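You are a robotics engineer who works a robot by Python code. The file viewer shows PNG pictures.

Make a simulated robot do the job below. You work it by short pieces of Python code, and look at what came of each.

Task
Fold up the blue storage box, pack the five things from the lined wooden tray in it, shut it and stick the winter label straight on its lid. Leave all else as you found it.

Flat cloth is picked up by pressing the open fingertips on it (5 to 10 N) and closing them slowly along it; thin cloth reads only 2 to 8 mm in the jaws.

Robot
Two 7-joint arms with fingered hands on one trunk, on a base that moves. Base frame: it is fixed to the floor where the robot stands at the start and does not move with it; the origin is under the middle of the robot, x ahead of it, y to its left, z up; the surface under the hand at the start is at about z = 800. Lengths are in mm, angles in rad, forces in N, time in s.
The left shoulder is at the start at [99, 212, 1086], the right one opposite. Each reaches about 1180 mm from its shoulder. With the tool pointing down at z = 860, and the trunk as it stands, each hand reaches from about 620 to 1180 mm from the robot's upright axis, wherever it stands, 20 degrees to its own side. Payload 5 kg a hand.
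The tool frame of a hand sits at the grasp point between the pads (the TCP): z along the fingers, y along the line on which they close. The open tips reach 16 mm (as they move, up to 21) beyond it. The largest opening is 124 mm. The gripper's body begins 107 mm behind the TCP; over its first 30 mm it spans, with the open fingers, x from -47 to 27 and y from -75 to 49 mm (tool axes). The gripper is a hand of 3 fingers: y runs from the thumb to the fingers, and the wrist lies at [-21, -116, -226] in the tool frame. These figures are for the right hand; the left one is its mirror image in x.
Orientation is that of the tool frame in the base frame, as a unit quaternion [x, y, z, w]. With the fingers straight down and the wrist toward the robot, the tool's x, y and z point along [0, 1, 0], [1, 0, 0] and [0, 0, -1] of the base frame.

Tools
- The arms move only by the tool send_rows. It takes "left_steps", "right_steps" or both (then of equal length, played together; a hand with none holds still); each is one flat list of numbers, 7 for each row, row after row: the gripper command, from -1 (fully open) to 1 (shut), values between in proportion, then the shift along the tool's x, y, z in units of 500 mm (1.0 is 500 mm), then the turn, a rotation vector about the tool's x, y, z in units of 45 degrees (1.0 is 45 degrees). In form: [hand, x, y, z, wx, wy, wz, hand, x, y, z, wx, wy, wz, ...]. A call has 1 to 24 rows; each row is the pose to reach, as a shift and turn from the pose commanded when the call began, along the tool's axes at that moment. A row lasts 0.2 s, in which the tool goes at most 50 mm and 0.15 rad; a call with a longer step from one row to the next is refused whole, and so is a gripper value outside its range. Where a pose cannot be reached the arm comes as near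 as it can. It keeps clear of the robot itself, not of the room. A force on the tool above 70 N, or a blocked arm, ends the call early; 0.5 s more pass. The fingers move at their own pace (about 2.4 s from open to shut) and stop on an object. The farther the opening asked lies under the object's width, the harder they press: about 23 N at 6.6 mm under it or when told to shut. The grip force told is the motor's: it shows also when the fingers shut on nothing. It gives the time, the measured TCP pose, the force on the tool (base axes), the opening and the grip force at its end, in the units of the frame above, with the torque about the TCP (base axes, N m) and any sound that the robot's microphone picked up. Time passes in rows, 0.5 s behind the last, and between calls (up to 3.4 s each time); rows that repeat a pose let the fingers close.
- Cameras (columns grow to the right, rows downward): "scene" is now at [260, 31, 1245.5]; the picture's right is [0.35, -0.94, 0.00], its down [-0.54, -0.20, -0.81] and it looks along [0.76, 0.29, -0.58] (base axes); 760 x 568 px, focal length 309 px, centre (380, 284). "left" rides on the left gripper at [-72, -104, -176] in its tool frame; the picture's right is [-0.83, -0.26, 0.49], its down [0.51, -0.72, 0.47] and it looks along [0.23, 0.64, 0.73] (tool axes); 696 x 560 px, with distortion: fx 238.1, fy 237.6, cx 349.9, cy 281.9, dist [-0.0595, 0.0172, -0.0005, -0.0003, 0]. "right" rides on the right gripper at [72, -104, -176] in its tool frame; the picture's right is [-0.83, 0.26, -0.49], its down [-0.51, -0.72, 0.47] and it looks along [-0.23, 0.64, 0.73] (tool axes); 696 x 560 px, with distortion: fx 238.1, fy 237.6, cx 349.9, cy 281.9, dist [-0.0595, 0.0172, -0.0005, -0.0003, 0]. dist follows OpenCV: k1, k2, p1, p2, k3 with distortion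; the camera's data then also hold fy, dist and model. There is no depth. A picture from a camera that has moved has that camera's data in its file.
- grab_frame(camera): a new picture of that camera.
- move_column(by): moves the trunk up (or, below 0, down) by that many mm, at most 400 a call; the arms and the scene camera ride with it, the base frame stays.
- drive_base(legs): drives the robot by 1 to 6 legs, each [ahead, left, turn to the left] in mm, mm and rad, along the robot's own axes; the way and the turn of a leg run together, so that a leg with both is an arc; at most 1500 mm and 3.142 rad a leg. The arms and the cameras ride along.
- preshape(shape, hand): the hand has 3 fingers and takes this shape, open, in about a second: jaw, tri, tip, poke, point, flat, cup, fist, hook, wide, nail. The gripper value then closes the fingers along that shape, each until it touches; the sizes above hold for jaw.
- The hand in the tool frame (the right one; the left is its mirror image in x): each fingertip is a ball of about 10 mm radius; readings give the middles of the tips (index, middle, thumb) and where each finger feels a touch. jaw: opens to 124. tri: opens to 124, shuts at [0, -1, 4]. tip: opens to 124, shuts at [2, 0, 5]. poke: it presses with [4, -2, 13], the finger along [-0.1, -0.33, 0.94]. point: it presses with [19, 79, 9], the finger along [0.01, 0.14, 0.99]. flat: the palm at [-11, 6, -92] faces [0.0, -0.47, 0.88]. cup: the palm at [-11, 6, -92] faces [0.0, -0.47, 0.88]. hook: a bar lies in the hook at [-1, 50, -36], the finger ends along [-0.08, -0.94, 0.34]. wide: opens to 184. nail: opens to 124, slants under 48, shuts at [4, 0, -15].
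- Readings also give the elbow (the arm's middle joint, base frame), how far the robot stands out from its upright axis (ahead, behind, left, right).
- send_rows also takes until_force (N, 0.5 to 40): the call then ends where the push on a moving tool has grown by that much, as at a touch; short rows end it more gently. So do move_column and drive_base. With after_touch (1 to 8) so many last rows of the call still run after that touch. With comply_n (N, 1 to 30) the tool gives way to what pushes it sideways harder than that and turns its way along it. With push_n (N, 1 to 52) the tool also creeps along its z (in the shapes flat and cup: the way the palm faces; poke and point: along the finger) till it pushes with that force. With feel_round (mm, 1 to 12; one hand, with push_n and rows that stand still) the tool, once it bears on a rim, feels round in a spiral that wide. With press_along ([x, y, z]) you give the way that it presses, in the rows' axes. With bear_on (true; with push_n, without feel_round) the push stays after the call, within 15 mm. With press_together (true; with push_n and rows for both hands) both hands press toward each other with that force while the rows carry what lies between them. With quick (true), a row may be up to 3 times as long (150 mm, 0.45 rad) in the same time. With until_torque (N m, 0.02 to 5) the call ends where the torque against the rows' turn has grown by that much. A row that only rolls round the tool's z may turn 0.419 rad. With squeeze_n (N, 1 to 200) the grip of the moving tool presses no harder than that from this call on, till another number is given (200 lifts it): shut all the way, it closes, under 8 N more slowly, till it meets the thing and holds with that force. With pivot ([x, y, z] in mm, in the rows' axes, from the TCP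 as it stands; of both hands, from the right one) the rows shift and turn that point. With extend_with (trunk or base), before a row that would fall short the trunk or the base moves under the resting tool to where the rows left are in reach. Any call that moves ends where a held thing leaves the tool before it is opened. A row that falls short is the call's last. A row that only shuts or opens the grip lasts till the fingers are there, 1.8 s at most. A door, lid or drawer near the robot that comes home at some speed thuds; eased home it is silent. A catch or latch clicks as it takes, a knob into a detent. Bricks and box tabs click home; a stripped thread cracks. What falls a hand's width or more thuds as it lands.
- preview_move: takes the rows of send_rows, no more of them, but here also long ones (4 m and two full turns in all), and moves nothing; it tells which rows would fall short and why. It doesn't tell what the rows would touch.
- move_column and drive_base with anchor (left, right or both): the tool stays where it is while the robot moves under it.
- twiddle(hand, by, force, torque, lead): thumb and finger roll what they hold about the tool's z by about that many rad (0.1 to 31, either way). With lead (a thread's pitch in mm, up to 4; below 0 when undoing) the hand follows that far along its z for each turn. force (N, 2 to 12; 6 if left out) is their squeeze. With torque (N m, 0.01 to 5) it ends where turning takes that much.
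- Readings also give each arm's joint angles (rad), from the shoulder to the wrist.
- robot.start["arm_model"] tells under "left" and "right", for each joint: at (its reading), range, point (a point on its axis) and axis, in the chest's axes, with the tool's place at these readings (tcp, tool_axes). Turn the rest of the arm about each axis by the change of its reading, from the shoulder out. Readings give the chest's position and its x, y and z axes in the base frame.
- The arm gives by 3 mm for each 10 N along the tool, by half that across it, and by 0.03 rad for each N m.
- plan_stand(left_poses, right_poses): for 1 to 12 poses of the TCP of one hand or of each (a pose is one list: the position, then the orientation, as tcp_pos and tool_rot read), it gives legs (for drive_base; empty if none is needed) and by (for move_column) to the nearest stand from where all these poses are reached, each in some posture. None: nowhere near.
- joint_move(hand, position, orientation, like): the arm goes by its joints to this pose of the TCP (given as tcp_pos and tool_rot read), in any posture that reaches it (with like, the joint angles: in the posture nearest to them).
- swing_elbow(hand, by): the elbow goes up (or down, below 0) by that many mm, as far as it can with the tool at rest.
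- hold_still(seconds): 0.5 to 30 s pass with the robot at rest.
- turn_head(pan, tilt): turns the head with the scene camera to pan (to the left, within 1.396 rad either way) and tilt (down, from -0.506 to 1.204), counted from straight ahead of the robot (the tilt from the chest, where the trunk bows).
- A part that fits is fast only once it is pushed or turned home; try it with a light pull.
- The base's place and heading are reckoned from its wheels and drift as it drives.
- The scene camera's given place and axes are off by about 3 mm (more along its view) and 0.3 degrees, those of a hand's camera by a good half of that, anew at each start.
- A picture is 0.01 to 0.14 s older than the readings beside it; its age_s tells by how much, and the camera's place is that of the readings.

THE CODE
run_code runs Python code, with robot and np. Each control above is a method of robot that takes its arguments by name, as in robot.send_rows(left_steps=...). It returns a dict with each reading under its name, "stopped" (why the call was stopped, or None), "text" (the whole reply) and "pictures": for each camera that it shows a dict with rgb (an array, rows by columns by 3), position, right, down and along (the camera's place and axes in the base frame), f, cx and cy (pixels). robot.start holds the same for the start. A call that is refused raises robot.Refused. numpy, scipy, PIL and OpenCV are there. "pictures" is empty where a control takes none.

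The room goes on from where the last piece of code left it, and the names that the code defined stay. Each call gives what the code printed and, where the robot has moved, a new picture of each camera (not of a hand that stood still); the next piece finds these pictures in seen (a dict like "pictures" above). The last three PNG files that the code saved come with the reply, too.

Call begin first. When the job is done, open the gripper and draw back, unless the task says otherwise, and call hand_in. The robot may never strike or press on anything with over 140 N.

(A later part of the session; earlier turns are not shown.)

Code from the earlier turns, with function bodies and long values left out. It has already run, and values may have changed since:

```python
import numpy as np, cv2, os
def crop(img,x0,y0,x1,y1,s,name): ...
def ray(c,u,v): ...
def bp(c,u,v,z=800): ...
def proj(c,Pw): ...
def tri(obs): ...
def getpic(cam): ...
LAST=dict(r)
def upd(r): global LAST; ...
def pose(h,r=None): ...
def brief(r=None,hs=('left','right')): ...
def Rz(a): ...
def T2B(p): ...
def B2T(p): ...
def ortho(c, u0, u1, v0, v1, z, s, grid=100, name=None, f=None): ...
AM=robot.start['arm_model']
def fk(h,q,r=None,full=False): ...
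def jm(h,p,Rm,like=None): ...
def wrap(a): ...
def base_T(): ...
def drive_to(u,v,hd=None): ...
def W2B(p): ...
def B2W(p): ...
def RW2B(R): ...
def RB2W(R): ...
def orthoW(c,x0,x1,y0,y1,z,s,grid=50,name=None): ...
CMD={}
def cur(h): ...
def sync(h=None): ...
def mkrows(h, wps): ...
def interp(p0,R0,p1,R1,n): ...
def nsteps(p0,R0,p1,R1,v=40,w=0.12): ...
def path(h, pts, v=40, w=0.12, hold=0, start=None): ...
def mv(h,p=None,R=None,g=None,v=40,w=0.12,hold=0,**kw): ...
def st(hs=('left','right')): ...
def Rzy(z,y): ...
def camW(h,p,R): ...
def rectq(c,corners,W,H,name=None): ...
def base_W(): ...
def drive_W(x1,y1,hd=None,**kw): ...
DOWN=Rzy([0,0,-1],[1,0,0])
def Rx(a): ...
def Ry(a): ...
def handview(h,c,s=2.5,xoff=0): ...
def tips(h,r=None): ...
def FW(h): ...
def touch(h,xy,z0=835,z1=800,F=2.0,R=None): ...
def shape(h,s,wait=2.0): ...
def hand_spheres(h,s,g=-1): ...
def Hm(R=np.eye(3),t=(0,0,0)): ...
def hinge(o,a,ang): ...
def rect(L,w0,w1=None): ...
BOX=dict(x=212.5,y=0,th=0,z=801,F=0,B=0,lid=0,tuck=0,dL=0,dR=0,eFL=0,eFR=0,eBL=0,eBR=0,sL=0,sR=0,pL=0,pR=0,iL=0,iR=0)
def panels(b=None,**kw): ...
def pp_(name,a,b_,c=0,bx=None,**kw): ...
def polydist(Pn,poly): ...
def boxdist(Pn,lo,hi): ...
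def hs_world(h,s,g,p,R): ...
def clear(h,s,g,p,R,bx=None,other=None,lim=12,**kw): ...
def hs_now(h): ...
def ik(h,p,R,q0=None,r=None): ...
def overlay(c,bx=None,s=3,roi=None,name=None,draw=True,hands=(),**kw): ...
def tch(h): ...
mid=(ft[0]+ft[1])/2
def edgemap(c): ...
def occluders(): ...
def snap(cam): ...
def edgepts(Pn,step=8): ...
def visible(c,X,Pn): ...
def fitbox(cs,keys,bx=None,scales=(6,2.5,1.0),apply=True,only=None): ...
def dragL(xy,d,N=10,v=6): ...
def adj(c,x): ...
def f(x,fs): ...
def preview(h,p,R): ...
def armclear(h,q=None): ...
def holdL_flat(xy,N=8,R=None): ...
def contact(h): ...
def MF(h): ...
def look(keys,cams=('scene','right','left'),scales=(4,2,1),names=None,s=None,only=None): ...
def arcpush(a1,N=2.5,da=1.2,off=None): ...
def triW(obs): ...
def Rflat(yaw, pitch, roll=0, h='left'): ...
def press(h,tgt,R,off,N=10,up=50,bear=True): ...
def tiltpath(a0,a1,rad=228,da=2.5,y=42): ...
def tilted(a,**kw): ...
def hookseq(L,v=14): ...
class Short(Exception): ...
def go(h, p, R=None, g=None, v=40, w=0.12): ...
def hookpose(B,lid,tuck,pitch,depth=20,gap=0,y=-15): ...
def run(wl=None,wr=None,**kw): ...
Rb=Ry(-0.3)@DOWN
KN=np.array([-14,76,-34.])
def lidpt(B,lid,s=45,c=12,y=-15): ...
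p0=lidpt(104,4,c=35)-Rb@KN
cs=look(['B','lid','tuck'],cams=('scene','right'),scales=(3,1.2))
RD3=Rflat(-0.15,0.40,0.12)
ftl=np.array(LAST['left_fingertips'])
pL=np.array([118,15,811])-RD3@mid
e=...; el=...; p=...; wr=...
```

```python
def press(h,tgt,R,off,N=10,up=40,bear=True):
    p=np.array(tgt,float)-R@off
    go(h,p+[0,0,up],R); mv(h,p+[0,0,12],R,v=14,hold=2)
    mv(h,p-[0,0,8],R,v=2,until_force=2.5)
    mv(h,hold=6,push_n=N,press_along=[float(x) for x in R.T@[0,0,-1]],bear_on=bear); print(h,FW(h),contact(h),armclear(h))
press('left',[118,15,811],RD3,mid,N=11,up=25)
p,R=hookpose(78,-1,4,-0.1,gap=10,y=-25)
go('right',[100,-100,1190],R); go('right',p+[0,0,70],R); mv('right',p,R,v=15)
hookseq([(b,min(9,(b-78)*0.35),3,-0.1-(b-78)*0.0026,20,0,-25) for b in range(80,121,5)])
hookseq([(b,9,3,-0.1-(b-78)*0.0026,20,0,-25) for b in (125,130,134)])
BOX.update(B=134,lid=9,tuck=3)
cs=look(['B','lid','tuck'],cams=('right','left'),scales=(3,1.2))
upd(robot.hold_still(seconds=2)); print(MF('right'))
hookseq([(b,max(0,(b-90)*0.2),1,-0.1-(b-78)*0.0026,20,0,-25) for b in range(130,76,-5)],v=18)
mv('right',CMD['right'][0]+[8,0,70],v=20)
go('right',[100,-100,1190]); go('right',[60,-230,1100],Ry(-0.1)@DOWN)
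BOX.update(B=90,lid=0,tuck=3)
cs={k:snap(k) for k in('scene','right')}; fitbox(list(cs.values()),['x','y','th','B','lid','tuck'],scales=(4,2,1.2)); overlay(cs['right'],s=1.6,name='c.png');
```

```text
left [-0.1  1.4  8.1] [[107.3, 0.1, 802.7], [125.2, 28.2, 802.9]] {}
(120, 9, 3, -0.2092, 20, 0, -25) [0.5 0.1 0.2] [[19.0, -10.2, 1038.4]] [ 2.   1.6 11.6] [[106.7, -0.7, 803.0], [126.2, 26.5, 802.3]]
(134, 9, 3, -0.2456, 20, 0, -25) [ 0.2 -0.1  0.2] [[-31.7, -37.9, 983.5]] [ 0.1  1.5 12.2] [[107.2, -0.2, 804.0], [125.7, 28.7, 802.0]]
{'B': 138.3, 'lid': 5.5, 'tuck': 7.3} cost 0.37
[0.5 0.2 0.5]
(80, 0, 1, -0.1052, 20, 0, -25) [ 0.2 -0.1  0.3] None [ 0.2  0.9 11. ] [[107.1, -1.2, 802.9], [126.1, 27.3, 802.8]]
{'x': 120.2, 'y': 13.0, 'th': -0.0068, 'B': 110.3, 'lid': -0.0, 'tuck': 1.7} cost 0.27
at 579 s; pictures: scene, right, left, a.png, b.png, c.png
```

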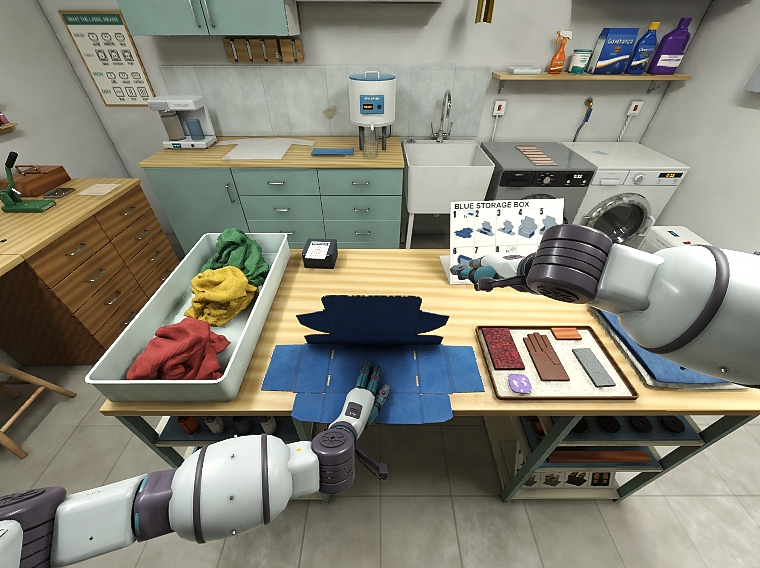

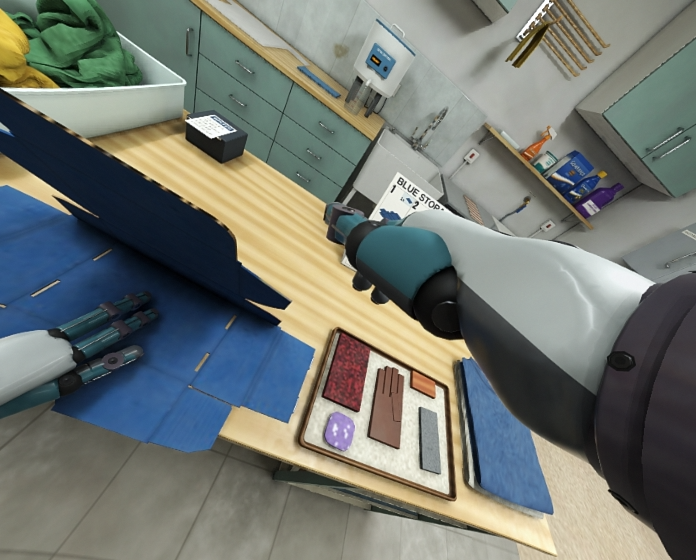

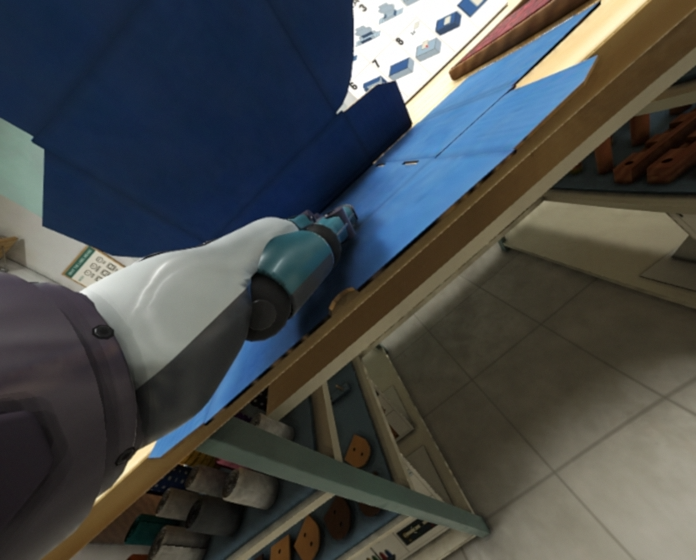

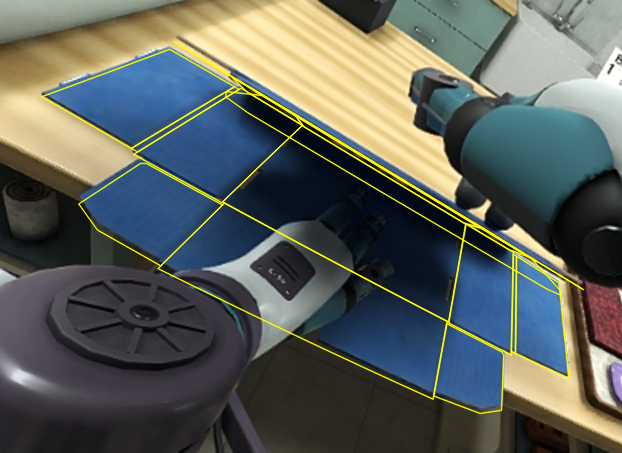

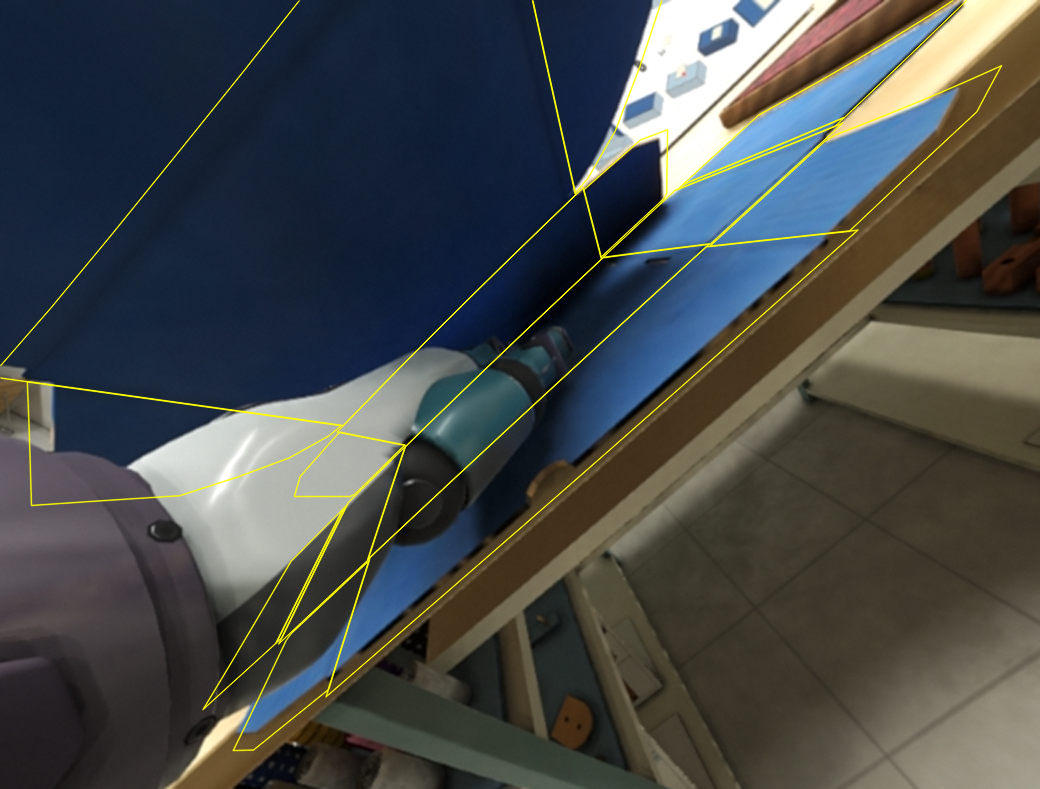

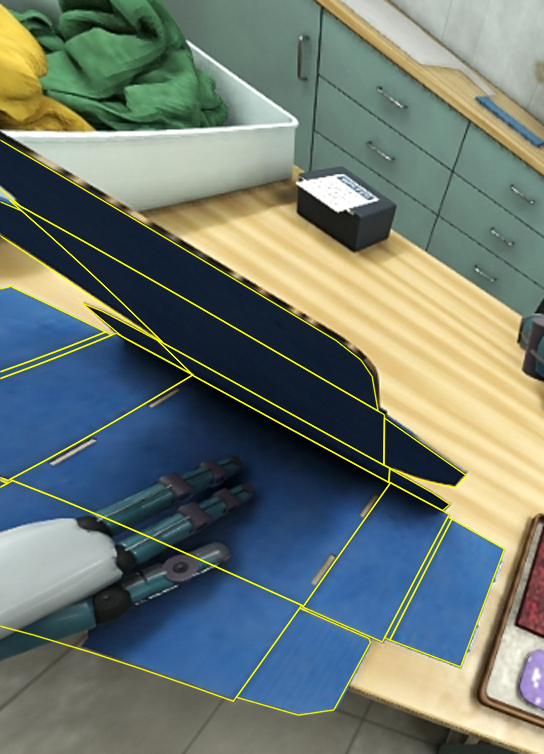

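```python
def touchpose(h,s,g,R,off,panel,a,b_,side,bx=None,pen=0,**kw):
    # put tool point 'off' at panel (a,b), on side +1 (inner) or -1 (outer), then shift along the normal until the hand just touches
    T,poly=panels(bx,**kw)[panel]; n=T[:3,2]*side
    p=(T@np.array([a,b_,0,1.]))[:3]+n*11-R@off
    for it in range(6):
        C,r,N=hs_world(h,s,g,p,R); L=(C-T[:3,3])@T[:3,:3]
        d=polydist(L,poly)-r-1.5
        ins=polydist(L*[1,1,0],poly)<0.01
        d=np.where(ins,L[:,2]*side-r-1.5,d)
        d=np.where(ins&(L[:,2]*side<-40),99,d)
        e=d.min()+pen
        if abs(e)<0.2: break
        p=p-n*e
    return p
def pushback(Bmin,Bstart):
    L=[(touchpose('right','hook',-1,Rb,KN,'tuck',45,-25,1,B=b,lid=-min(7,(Bstart-b)*0.2),tuck=0),Rb) for b in np.linspace(Bstart+8,Bmin,8)]
    go('right',L[0][0]+[-15,0,0],Rb)
    run(wr=path('right',L,v=16,hold=5)); print(MF('right'),contact('right'))
    b=fitbox([snap('right'),snap('scene')],['B','lid'],bx={**BOX,'B':Bmin,'lid':-7},scales=(3,1.2),apply=False)
    run(wr=path('right',L[::-1],v=20,hold=5)); upd(robot.hold_still(seconds=3))
    BOX.update(B=min(Bstart,Bmin+33),lid=0)
    cs={k:snap(k) for k in('scene','right')}; fitbox(list(cs.values()),['B','lid','tuck'],scales=(6,3,1.2)); overlay(cs['right'],s=1.6,name='c.png'); overlay(cs['scene'],s=3,name='b.png')
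BOX.update(x=118,y=11)
print(clear('right','hook',-1,touchpose('right','hook',-1,Rb,KN,'tuck',45,-25,1,B=118,lid=0,tuck=0)+[-15,0,0],Rb,other=hs_now('left'),lim=25))
go('right',[-30,-200,1090],Rb)
pushback(68,110)
```

```text
{}
NOTE ['right hand out of reach, approached as far as the arm can: row 3 (row 3: joint 4 at its end (1 is at the shoulder); short by 27.0 mm and 0.052 rad)']
Traceback (most recent call last):
  File "code57", line 26, in <module>
    go('right',[-30,-200,1090],Rb)
    ~~^^^^^^^^^^^^^^^^^^^^^^^^^^^^
  File "code49", line 32, in go
    mv(h,p,R,g,v=v,w=w,hold=2); sync(h)
    ~~^^^^^^^^^^^^^^^^^^^^^^^^
  File "code14", line 51, in mv
    return run(**{('wl' if h=='left' else 'wr'):wp},**kw)
  File "code51", line 17, in run
    raise Short([l for l in r['text'].split('\n') if 'short' in l or 'reach' in l])
Short: ['right hand out of reach, approached as far as the arm can: row 3 (row 3: joint 4 at its end (1 is at the shoulder); short by 27.0 mm and 0.052 rad)']
at 580 s; pictures: scene, right, left
```

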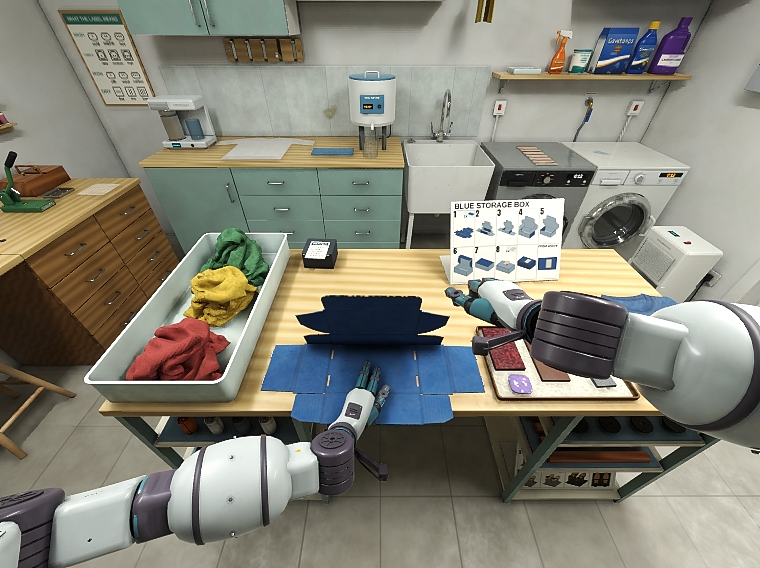

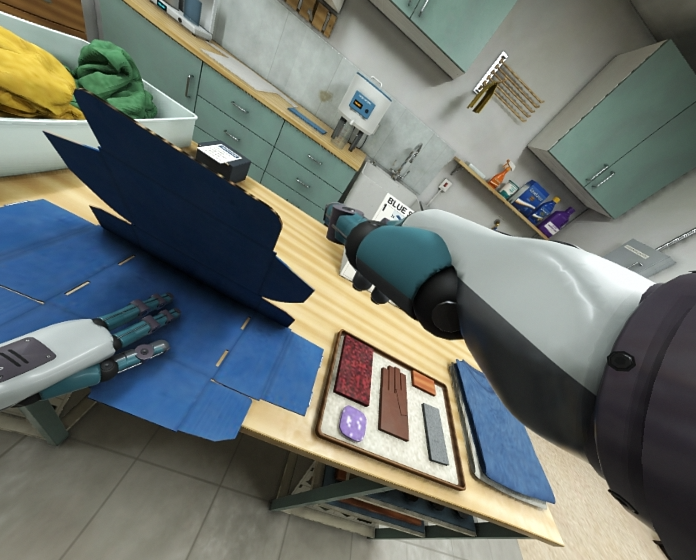

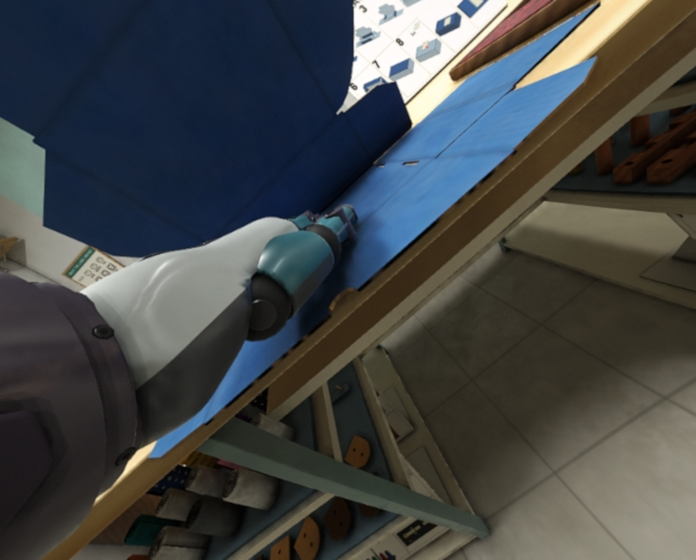

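```python
Rb=Rz(0.35)@Ry(-0.35)@DOWN
def lidL(Bmin,Bstart): return [(touchpose('right','hook',-1,Rb,KN,'lid',135,-50,1,B=b,lid=-min(6,max(0,Bstart-b)*0.17),tuck=0),Rb) for b in np.linspace(Bstart+5,Bmin,8)]
L=lidL(68,110)
for p,R in (L[0],L[3],L[-1]):
    q,e,el,wr=ik('right',p,R); print(p,np.round(q,2).tolist(),round(e,1),clear('right','hook',-1,p,R,other=hs_now('left'),lim=20))
```

```text
[ 28.3 -46.1 932.7] [0.96, 0.85, -1.41, 2.24, -0.0, -1.09, 1.26] 0.0 {'lid': (19.7, 'mid1')}
[113.3 -46.7 961. ] [1.07, 0.81, -1.36, 2.1, 0.16, -1.01, 1.17] 0.0 {'lid': (-9.0, 'th3'), 'tuck': (-17.2, 'palm')}
[218.7 -47.4 948.5] [1.14, 0.71, -1.35, 1.82, 0.27, -0.85, 1.08] 0.0 {'lid': (9.4, 'palm'), 'tuck': (-27.9, 'flange'), 'dR': (18.4, 'palm')}
at 580 s; pictures: none, as the robot has not moved
```

```python
def pushback(Bmin,Bstart):
    L=lidL(Bmin,Bstart)
    go('right',L[0][0]+[-10,0,0],Rb)
    run(wr=path('right',L,v=16,hold=5)); print(MF('right'),contact('right'))
    b=fitbox([snap('right'),snap('scene')],['B','lid'],bx={**BOX,'B':Bmin,'lid':-6},scales=(3,1.2),apply=False)
    run(wr=path('right',L[::-1],v=20,hold=5)); upd(robot.hold_still(seconds=3))
    BOX.update(B=min(Bstart,Bmin+33),lid=0)
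    cs={k:snap(k) for k in('scene','right')}; fitbox(list(cs.values()),['B','lid','tuck'],scales=(6,3,1.2)); overlay(cs['right'],s=1.6,name='c.png'); overlay(cs['scene'],s=3,name='b.png')
mv('right',[20,-200,980],Rb); mv('right',[10,-120,940],Rb)
pushback(68,110)
```

```text
[-0.2 -0.   0.2] [[290.4, -43.9, 989.2]]
{'B': 68.9, 'lid': -6.0} cost 0.26
{'B': 81.3, 'lid': -10.6, 'tuck': 13.2} cost 0.27
at 596 s; pictures: scene, right, c.png, b.png
```

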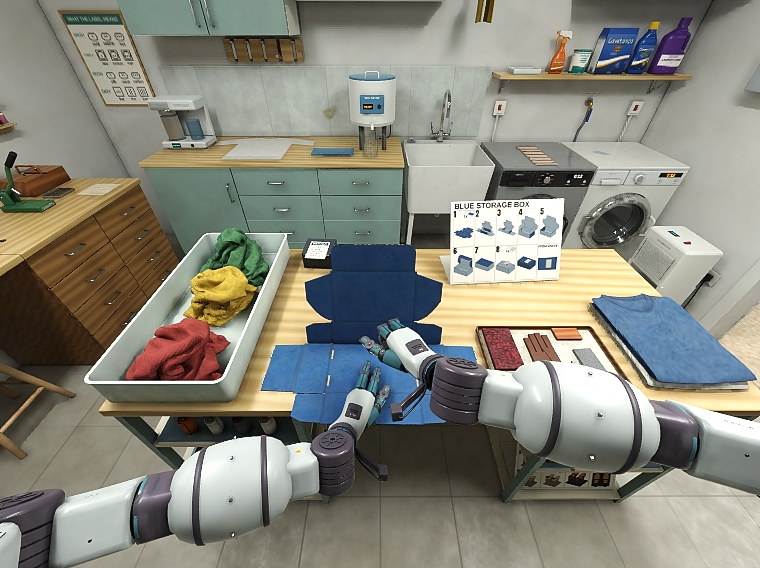

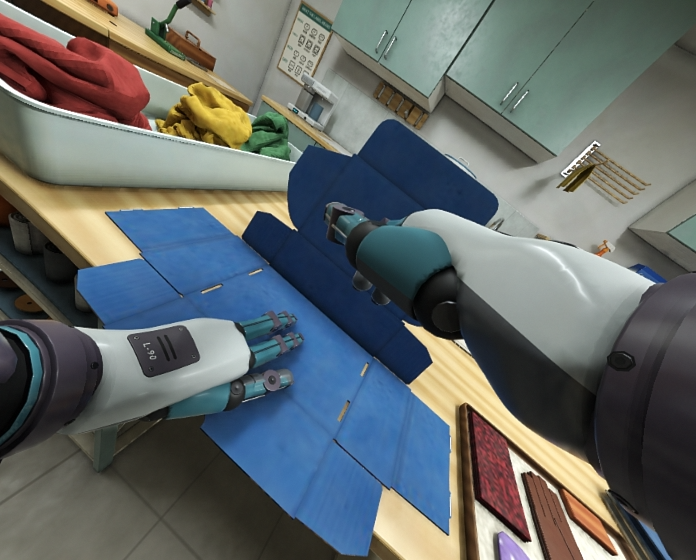

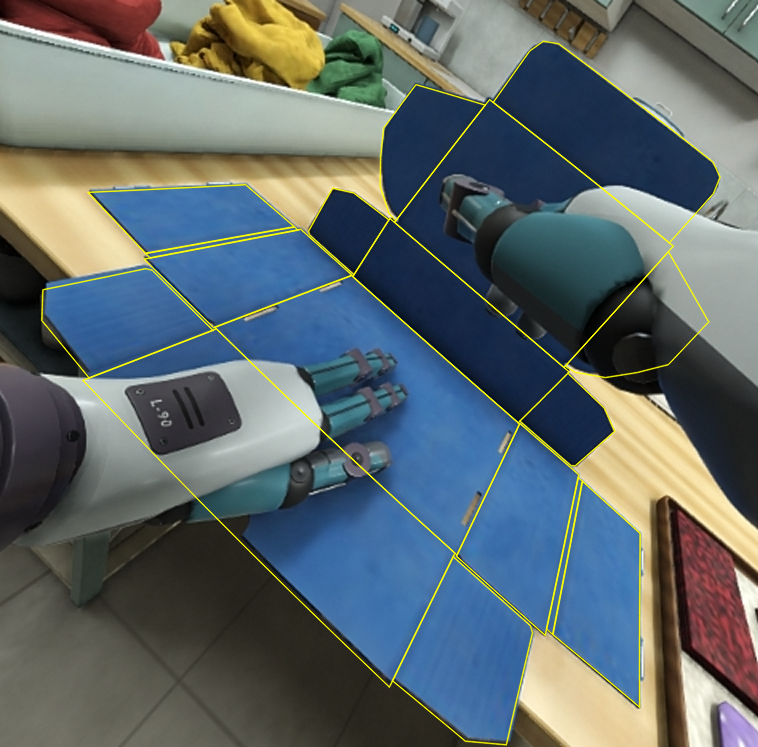

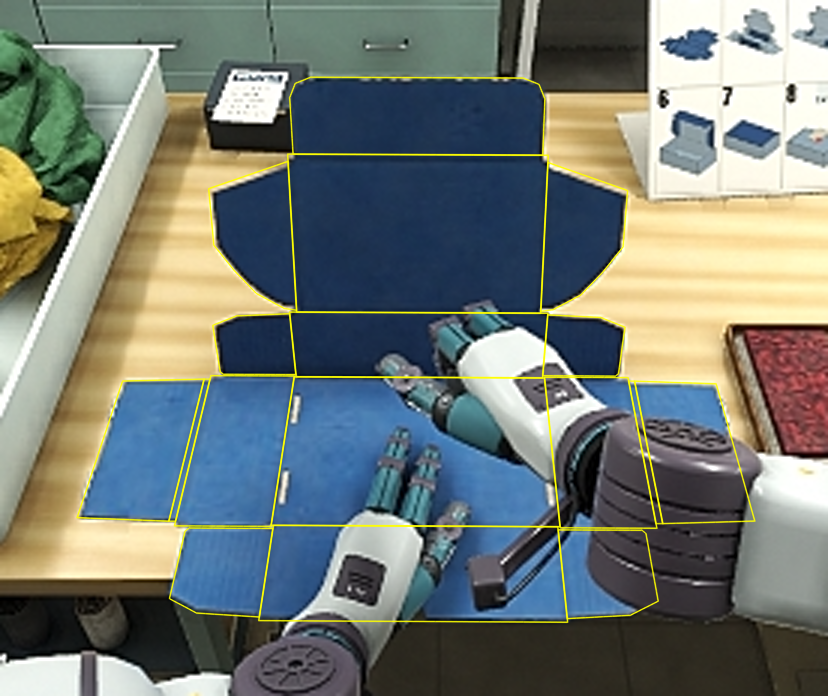

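```python
BOX.update(B=78,lid=-1,tuck=3)
mv('right',[80,-120,1060],Rz(0.2)@Ry(-0.2)@DOWN)
def hookto(Bmax,Bstart):
    p,R=hookpose(Bstart,-1,3,-0.05,depth=11,gap=12,y=-25)
    go('right',[120,-80,1170],R); go('right',p+[0,0,55],R); mv('right',p,R,v=15)
    hookseq([(b,min(3,(b-Bstart)*0.3),2,-0.05,11,0,-25) for b in np.linspace(Bstart,Bmax,6)])
    b=fitbox([snap('right'),snap('scene')],['B','lid'],bx={**BOX,'B':Bmax,'lid':3},scales=(3,1.2),apply=False)
    hookseq([(b,0,2,-0.05,11,0,-25) for b in np.linspace(Bmax,Bmax-17,5)])
    mv('right',CMD['right'][0]+[3,0,55],v=15)
    go('right',[120,-130,1190]); go('right',[80,-260,1080],Rz(0.3)@DOWN)
    BOX.update(B=Bmax-11,lid=0)
    cs={k:snap(k) for k in('scene','right')}; fitbox(list(cs.values()),['x','y','th','B','lid','tuck'],scales=(4,2,1.2)); overlay(cs['right'],s=1.6,name='c.png'); overlay(cs['scene'],s=3,name='b.png')
hookto(99,78)
```

```text
(np.float64(99.0), 3, 2, -0.05, 11, 0, -25) [-3.7  0.4 17. ] [[141.3, -8.8, 1108.5], [145.1, -35.8, 1104.9]] [-0.1  0.3  9.7] [[105.5, -0.6, 802.6], [124.8, 27.2, 803.9]]
{'B': 88.7, 'lid': 13.8} cost 0.27
(np.float64(82.0), 0, 2, -0.05, 11, 0, -25) [ 1.7  0.8 12.2] [[248.0, -8.4, 1109.7], [248.8, -38.4, 1109.4]] [-0.7  0.1 11.8] [[103.9, -1.0, 803.1], [124.6, 26.6, 803.6]]
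{'x': 118.6, 'y': 12.8, 'th': -0.0074, 'B': 79.3, 'lid': 4.0, 'tuck': 7.0} cost 0.26
at 618 s; pictures: scene, right, left, c.png, b.png
```

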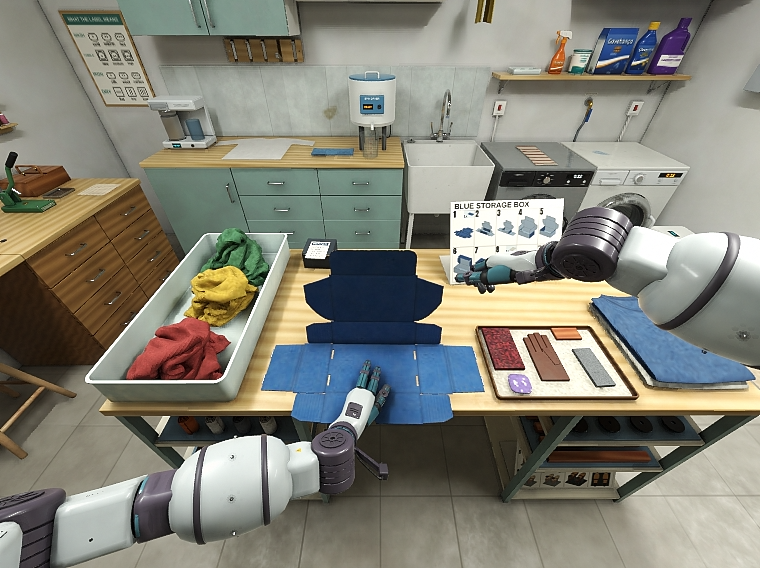

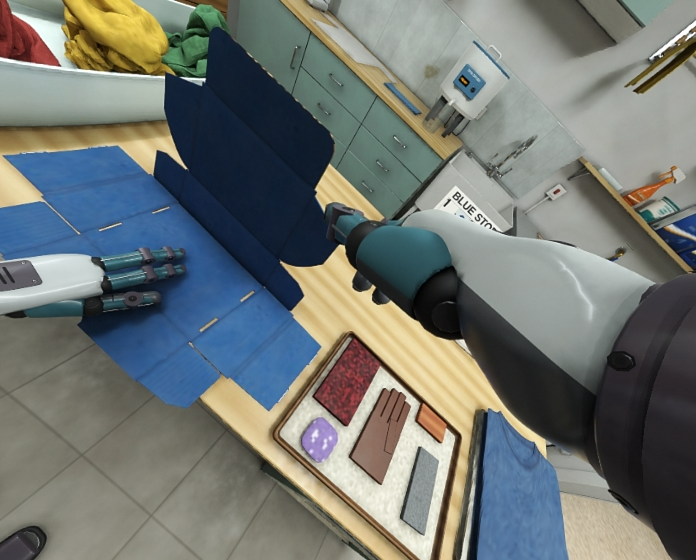

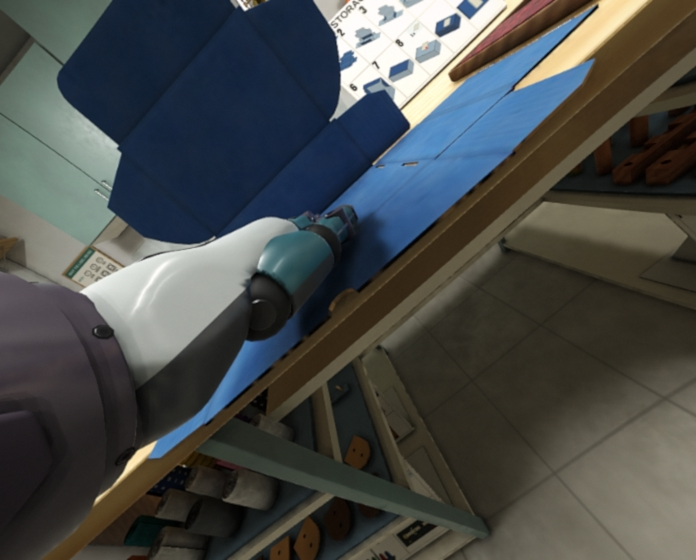

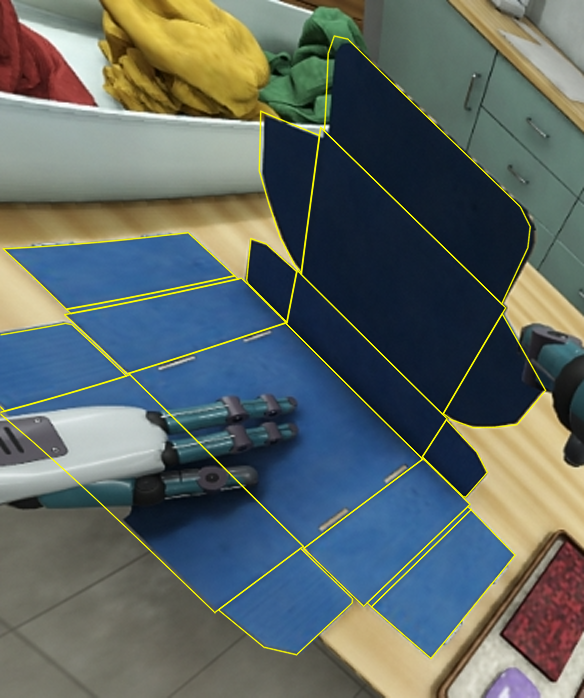

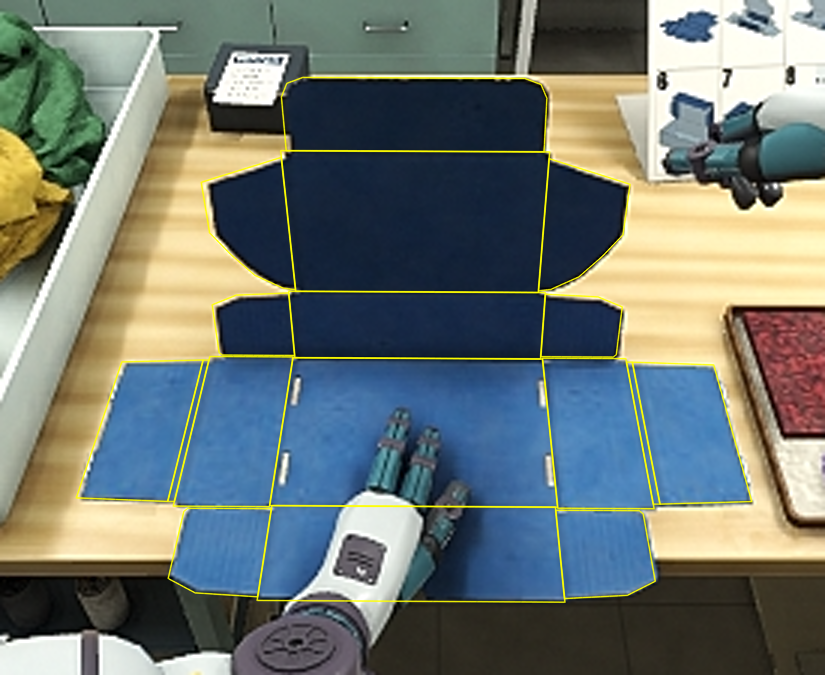

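```python
def hookto(Bmax):
    B0_,l0,t0=BOX['B'],BOX['lid'],BOX['tuck']
    p,R=hookpose(B0_,l0,t0,-0.05,depth=14,gap=30,y=-25)
    go('right',[140,-80,1180],R); go('right',p+[0,0,50],R); r=mv('right',p,R,v=5,until_force=2); print(r['stopped'],contact('right'))
    if r['stopped']: return
    hookseq([(b,l0+min(3,(b-B0_)*0.3),t0,-0.05,14,0,-25) for b in np.linspace(B0_,Bmax,6)])
    b=fitbox([snap('right'),snap('scene')],['B','lid'],bx={**BOX,'B':Bmax,'lid':l0+3},scales=(3,1.2),apply=False)
    hookseq([(b,l0,t0,-0.05,14,0,-25) for b in np.linspace(Bmax,Bmax-15,5)])
    mv('right',CMD['right'][0]+[3,0,55],v=15)
    go('right',[120,-130,1190]); go('right',[80,-260,1080],Rz(0.3)@DOWN)
    BOX.update(B=Bmax-11)
    cs={k:snap(k) for k in('scene','right')}; fitbox(list(cs.values()),['x','y','th','B','lid','tuck'],scales=(4,2,1.2)); overlay(cs['right'],s=1.6,name='c.png'); overlay(cs['scene'],s=3,name='b.png')
hookto(98)
```

```text
None None
(np.float64(98.0), np.float64(6.985457457373), np.float64(7.037220753249988), -0.05, 14, 0, -25) [-0.1 -0.4 -0.1] None [-3.1  0.5 11.1] [[106.8, -1.2, 802.5], [127.4, 28.0, 805.2]]
{'B': 102.3, 'lid': 3.6} cost 0.28
(np.float64(83.0), np.float64(3.985457457373), np.float64(7.037220753249988), -0.05, 14, 0, -25) [ 0.7  0.1 -0.3] None [-0.6  0.2 11.3] [[105.2, 0.1, 803.2], [124.9, 26.8, 802.9]]
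{'x': 117.6, 'y': 12.4, 'th': -0.0088, 'B': 92.0, 'lid': 4.3, 'tuck': 6.7} cost 0.25
at 638 s; pictures: scene, c.png, b.png
```

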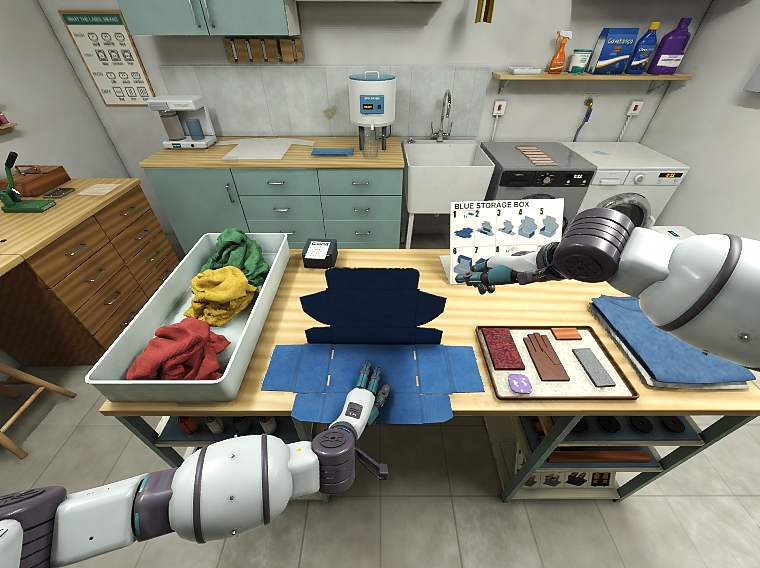

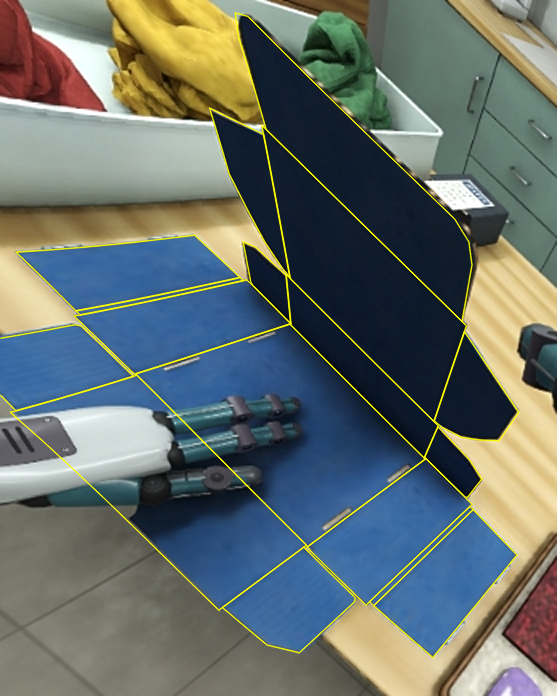

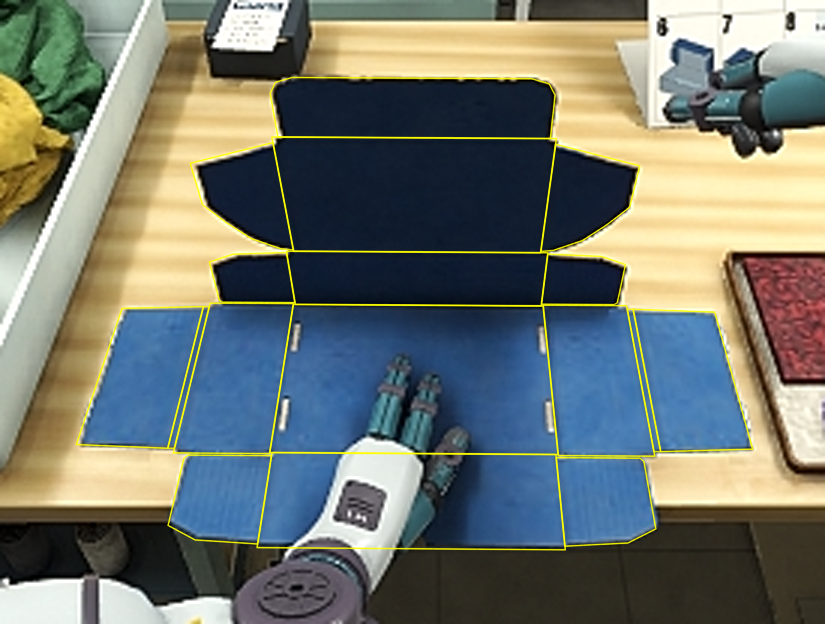

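```python
shape('right','flat',3); print(LAST['right_fingertips'])
def mirror(h,v): return np.array(v,float)*([-1,1,1] if h=='left' else [1,1,1])
FI=np.array([16,118,-30.]); FM=np.array([-15,130.5,-24.])
def earplan(h,ear,es,yaws,pitch=0.45,r=55,hgt=22,off=None,roll=0,**kw):
    sg={'eFL':-1,'eFR':1,'eBL':1,'eBR':-1}[ear]; out=[]
    for e,yw in zip(es,yaws):
        R=Rflat(yw,pitch,roll); o=mirror(h,(FI+FM)/2) if off is None else off(e)
        p=touchpose(h,'flat',-1,R,o,ear,r,-sg*hgt,-1,**{ear:e},**kw); out.append((p,R))
    return out
def report(h,s,L,states,lim=10,g=None):
    o=hs_now('left' if h=='right' else 'right'); q=None
    for (p,R,*gg),stt in zip(L,states):
        q,e,el,wr=ik(h,p,R,q); rg=np.array(AM[h]['range']); m=np.minimum(q-rg[:,0],rg[:,1]-q)
        print(stt,p,'ik',round(e,1),'m',round(m.min(),2),m.argmin()+1,armclear(h,q),clear(h,s,gg[0] if gg else -1,p,R,other=o,lim=lim,**stt))
es=[0,15,30,45,60,75,90,105]; yaws=np.radians([120,118,113,107,100,92,85,78])
L=earplan('right','eBR',es,yaws)
report('right','flat',L,[{'eBR':e} for e in es])
for (p,R),e in zip(L,es):
    T=panels(eBR=e)['eBR'][0]; print(e,((p+R@FI)-T[:3,3])@T[:3,:3],((p+R@FM)-T[:3,3])@T[:3,:3])
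```

```text
[[16.3, 118.8, -30.1], [-14.6, 131.0, -24.2], [50.4, 68.6, -57.9]]
{'eBR': 0} [ 276.7 -267.7  766.8] ik 49.4 m 0.12 4 {} {'eBR': (0.3, 'idx3')}
{'eBR': 15} [ 255.  -272.2  766.2] ik 35.9 m 0.12 4 {'tray': 98} {'eBR': (0.3, 'idx3')}
{'eBR': 30} [ 228.5 -273.8  765.6] ik 16.2 m 0.12 4 {'tray': 82} {'eBR': (0.3, 'idx3'), 'sR': (8.8, 'mid3')}
{'eBR': 45} [ 201.8 -270.2  765. ] ik 5.5 m 0.05 4 {'table': 86, 'tray': 64} {'eBR': (0.3, 'idx3'), 'sR': (8.2, 'mid3')}
{'eBR': 60} [ 177.1 -264.   764.6] ik 28.4 m 0.05 4 {'table': 68, 'tray': 45} {'eBR': (0.3, 'mid3'), 'sR': (7.8, 'mid3')}
{'eBR': 75} [ 153.5 -255.6  764.3] ik 53.0 m 0.05 4 {'table': 48, 'tray': 25} {'eBR': (0.3, 'mid3'), 'sR': (7.5, 'mid3')}
{'eBR': 90} [ 134.2 -243.7  764.1] ik 74.9 m 0.05 4 {'table': 30, 'tray': 7} {'base': (9.6, 'mid3'), 'eBR': (0.3, 'mid3'), 'sR': (7.3, 'mid3')}
{'eBR': 105} [ 117.6 -229.   764. ] ik 96.3 m 0.05 4 {'table': 12, 'tray': -10} {'base': (7.2, 'mid3'), 'eBR': (0.3, 'mid3'), 'sR': (7.3, 'mid3'), 'table': (9.9, 'mid3')}
0 [ 68.7  23.7 -11.4] [ 41.3  20.3 -31.1]
15 [ 70.6  23.7 -11.3] [ 39.4  20.3 -24.3]
30 [ 71.5  23.8 -11.3] [ 38.5  20.2 -18.7]
45 [ 71.8  23.8 -11.2] [ 38.2  20.2 -13.4]
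60 [ 71.8  23.9 -13.6] [ 38.2  20.1 -11. ]
75 [ 71.5  23.9 -17.6] [ 38.5  20.1 -11. ]
90 [ 70.9  23.9 -22.1] [ 39.1  20.1 -11. ]
105 [ 70.   23.9 -26.5] [ 40.   20.1 -11. ]
at 642 s; pictures: scene, right, left
```

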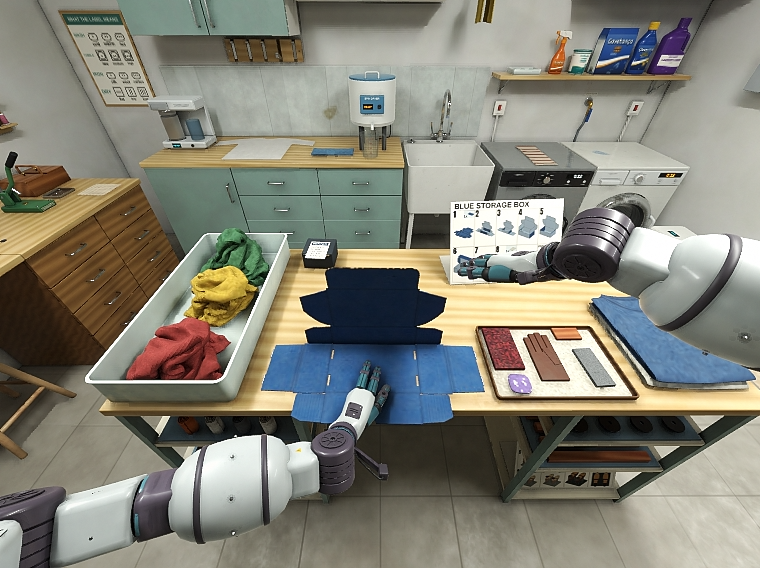

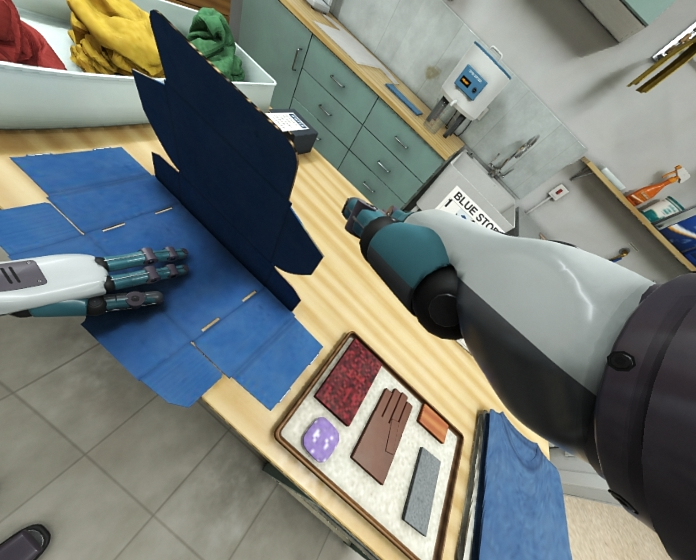

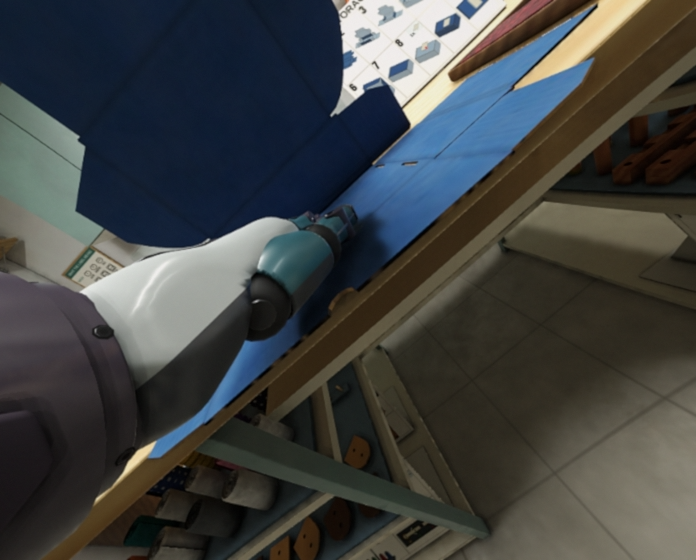

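```python
def report(h,s,L,states,lim=10,g=None,other=None):
    o=other or hs_now('left' if h=='right' else 'right'); q=None
    for (p,R,*gg),stt in zip(L,states):
        q,e,el,wr=ik(h,p,R,q); rg=np.array(AM[h]['range']); m=np.minimum(q-rg[:,0],rg[:,1]-q)
        print(stt,p,'ik',round(e,1),'m',round(m.min(),2),m.argmin()+1,armclear(h,q),clear(h,s,gg[0] if gg else -1,p,R,other=o,lim=lim,**stt))
        if e>1 or m.min()<0.1: q=None
yaws=np.radians([92,90,88,85,82,80,78,76])
L=earplan('right','eBR',es,yaws,pitch=0.6,r=45,hgt=20)
report('right','flat',L,[{'eBR':e} for e in es])
for (p,R),e in zip(L,es):
    T=panels(eBR=e)['eBR'][0]; print(e,((p+R@FI)-T[:3,3])@T[:3,:3],((p+R@FM)-T[:3,3])@T[:3,:3])
```

```text
{'eBR': 0} [ 229.7 -280.4  782.7] ik 0.0 m 0.62 6 {} {'eBR': (0.3, 'idx3')}
{'eBR': 15} [ 210.8 -285.1  782.1] ik 0.0 m 0.65 6 {} {'eBR': (0.3, 'idx3'), 'table': (9.5, 'mid3')}
{'eBR': 30} [ 190.9 -285.   781.6] ik 0.0 m 0.69 6 {} {'eBR': (0.3, 'idx3'), 'sR': (9.0, 'mid3'), 'table': (8.9, 'mid3')}
{'eBR': 45} [ 169.7 -279.7  781.1] ik 0.0 m 0.75 6 {} {'eBR': (0.3, 'idx3'), 'sR': (5.7, 'mid3'), 'table': (8.4, 'mid3')}
{'eBR': 60} [ 150.8 -269.7  780.6] ik 0.0 m 0.82 6 {} {'eBR': (0.3, 'idx3'), 'sR': (5.3, 'mid3'), 'table': (8.0, 'mid3')}
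{'eBR': 75} [ 137.6 -256.   780.3] ik 0.0 m 0.86 6 {} {'eBR': (0.3, 'idx3'), 'sR': (4.9, 'mid3'), 'table': (7.6, 'mid3')}
{'eBR': 90} [ 129.  -246.6  780.1] ik 0.0 m 0.9 6 {} {'base': (7.4, 'mid3'), 'eBR': (0.3, 'mid3'), 'sR': (4.8, 'mid3'), 'table': (7.5, 'mid3')}
{'eBR': 105} [ 121.9 -237.   780. ] ik 0.0 m 0.94 6 {} {'base': (4.7, 'mid3'), 'eBR': (0.3, 'mid3'), 'sR': (4.7, 'mid3'), 'table': (7.4, 'mid3')}
0 [ 52.2  22.9 -11.5] [ 37.8  17.1 -41.7]
15 [ 55.4  22.9 -11.4] [ 34.6  17.1 -37.6]
30 [ 58.1  22.9 -11.3] [ 31.9  17.1 -32.2]
45 [ 60.   22.9 -11.2] [ 30.   17.1 -26.2]
60 [ 61.2  22.9 -11.2] [ 28.8  17.1 -19.6]
75 [ 61.7  22.9 -11.1] [ 28.3  17.1 -12. ]
90 [ 61.4  22.9 -17.6] [ 28.6  17.1 -11. ]
105 [ 60.2  23.  -24.8] [ 29.8  17.  -11. ]
at 642 s; pictures: none, as the robot has not moved
```

```python
def earplan(h,ear,es,yaws,rs,pitch=0.6,hgt=24,roll=0,**kw):
    sg={'eFL':-1,'eFR':1,'eBL':1,'eBR':-1}[ear]; out=[]
    for e,yw,r in zip(es,yaws,rs):
        R=Rflat(yw,pitch,roll); o=mirror(h,(FI+FM)/2)
        p=touchpose(h,'flat',-1,R,o,ear,r,-sg*hgt,-1,**{ear:e},**kw); out.append((p,R))
    return out
rs=[48,48,50,52,54,58,64,66]
L=earplan('right','eBR',es,yaws,rs)
p0,R0=L[0]
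print(clear('right','flat',-1,p0+[14,-60,40],R0,lim=20),clear('right','flat',-1,p0+[14,0,0],R0,lim=20))
mv('right',[150,-420,1000],Rflat(1.0,0.7))
go('right',p0+[14,-60,50],R0); go('right',p0+[14,0,0],R0,v=15)
for i in (slice(0,3),slice(3,6),slice(6,8)):
    run(wr=path('right',L[i],v=5,w=0.03,hold=2)); print(MF('right'),contact('right'),FW('left'))
BOX.update(eBR=105)
cs=look(['x','y','th','B','eBR'],cams=('right','left'),scales=(3,1.2))
```

```text
{} {'eBR': (14.3, 'idx3'), 'table': (14.0, 'mid3')}
[ 1.2 -0.4 -0. ] [[168.3, -164.7, 825.8]] [-0.4  0.3 10.7]
[ 0.2 -1.   0.3] [[157.2, -125.0, 820.6]] [-0.7  0.7 11.2]
[-0.  -0.9  0.5] [[143.0, -102.1, 820.2]] [ 1.1  0.2 11.4]
{'x': 121.7, 'y': 16.7, 'th': -0.0143, 'B': 89.6, 'eBR': 112.2} cost 0.5
at 659 s; pictures: scene, right, a.png, b.png
```

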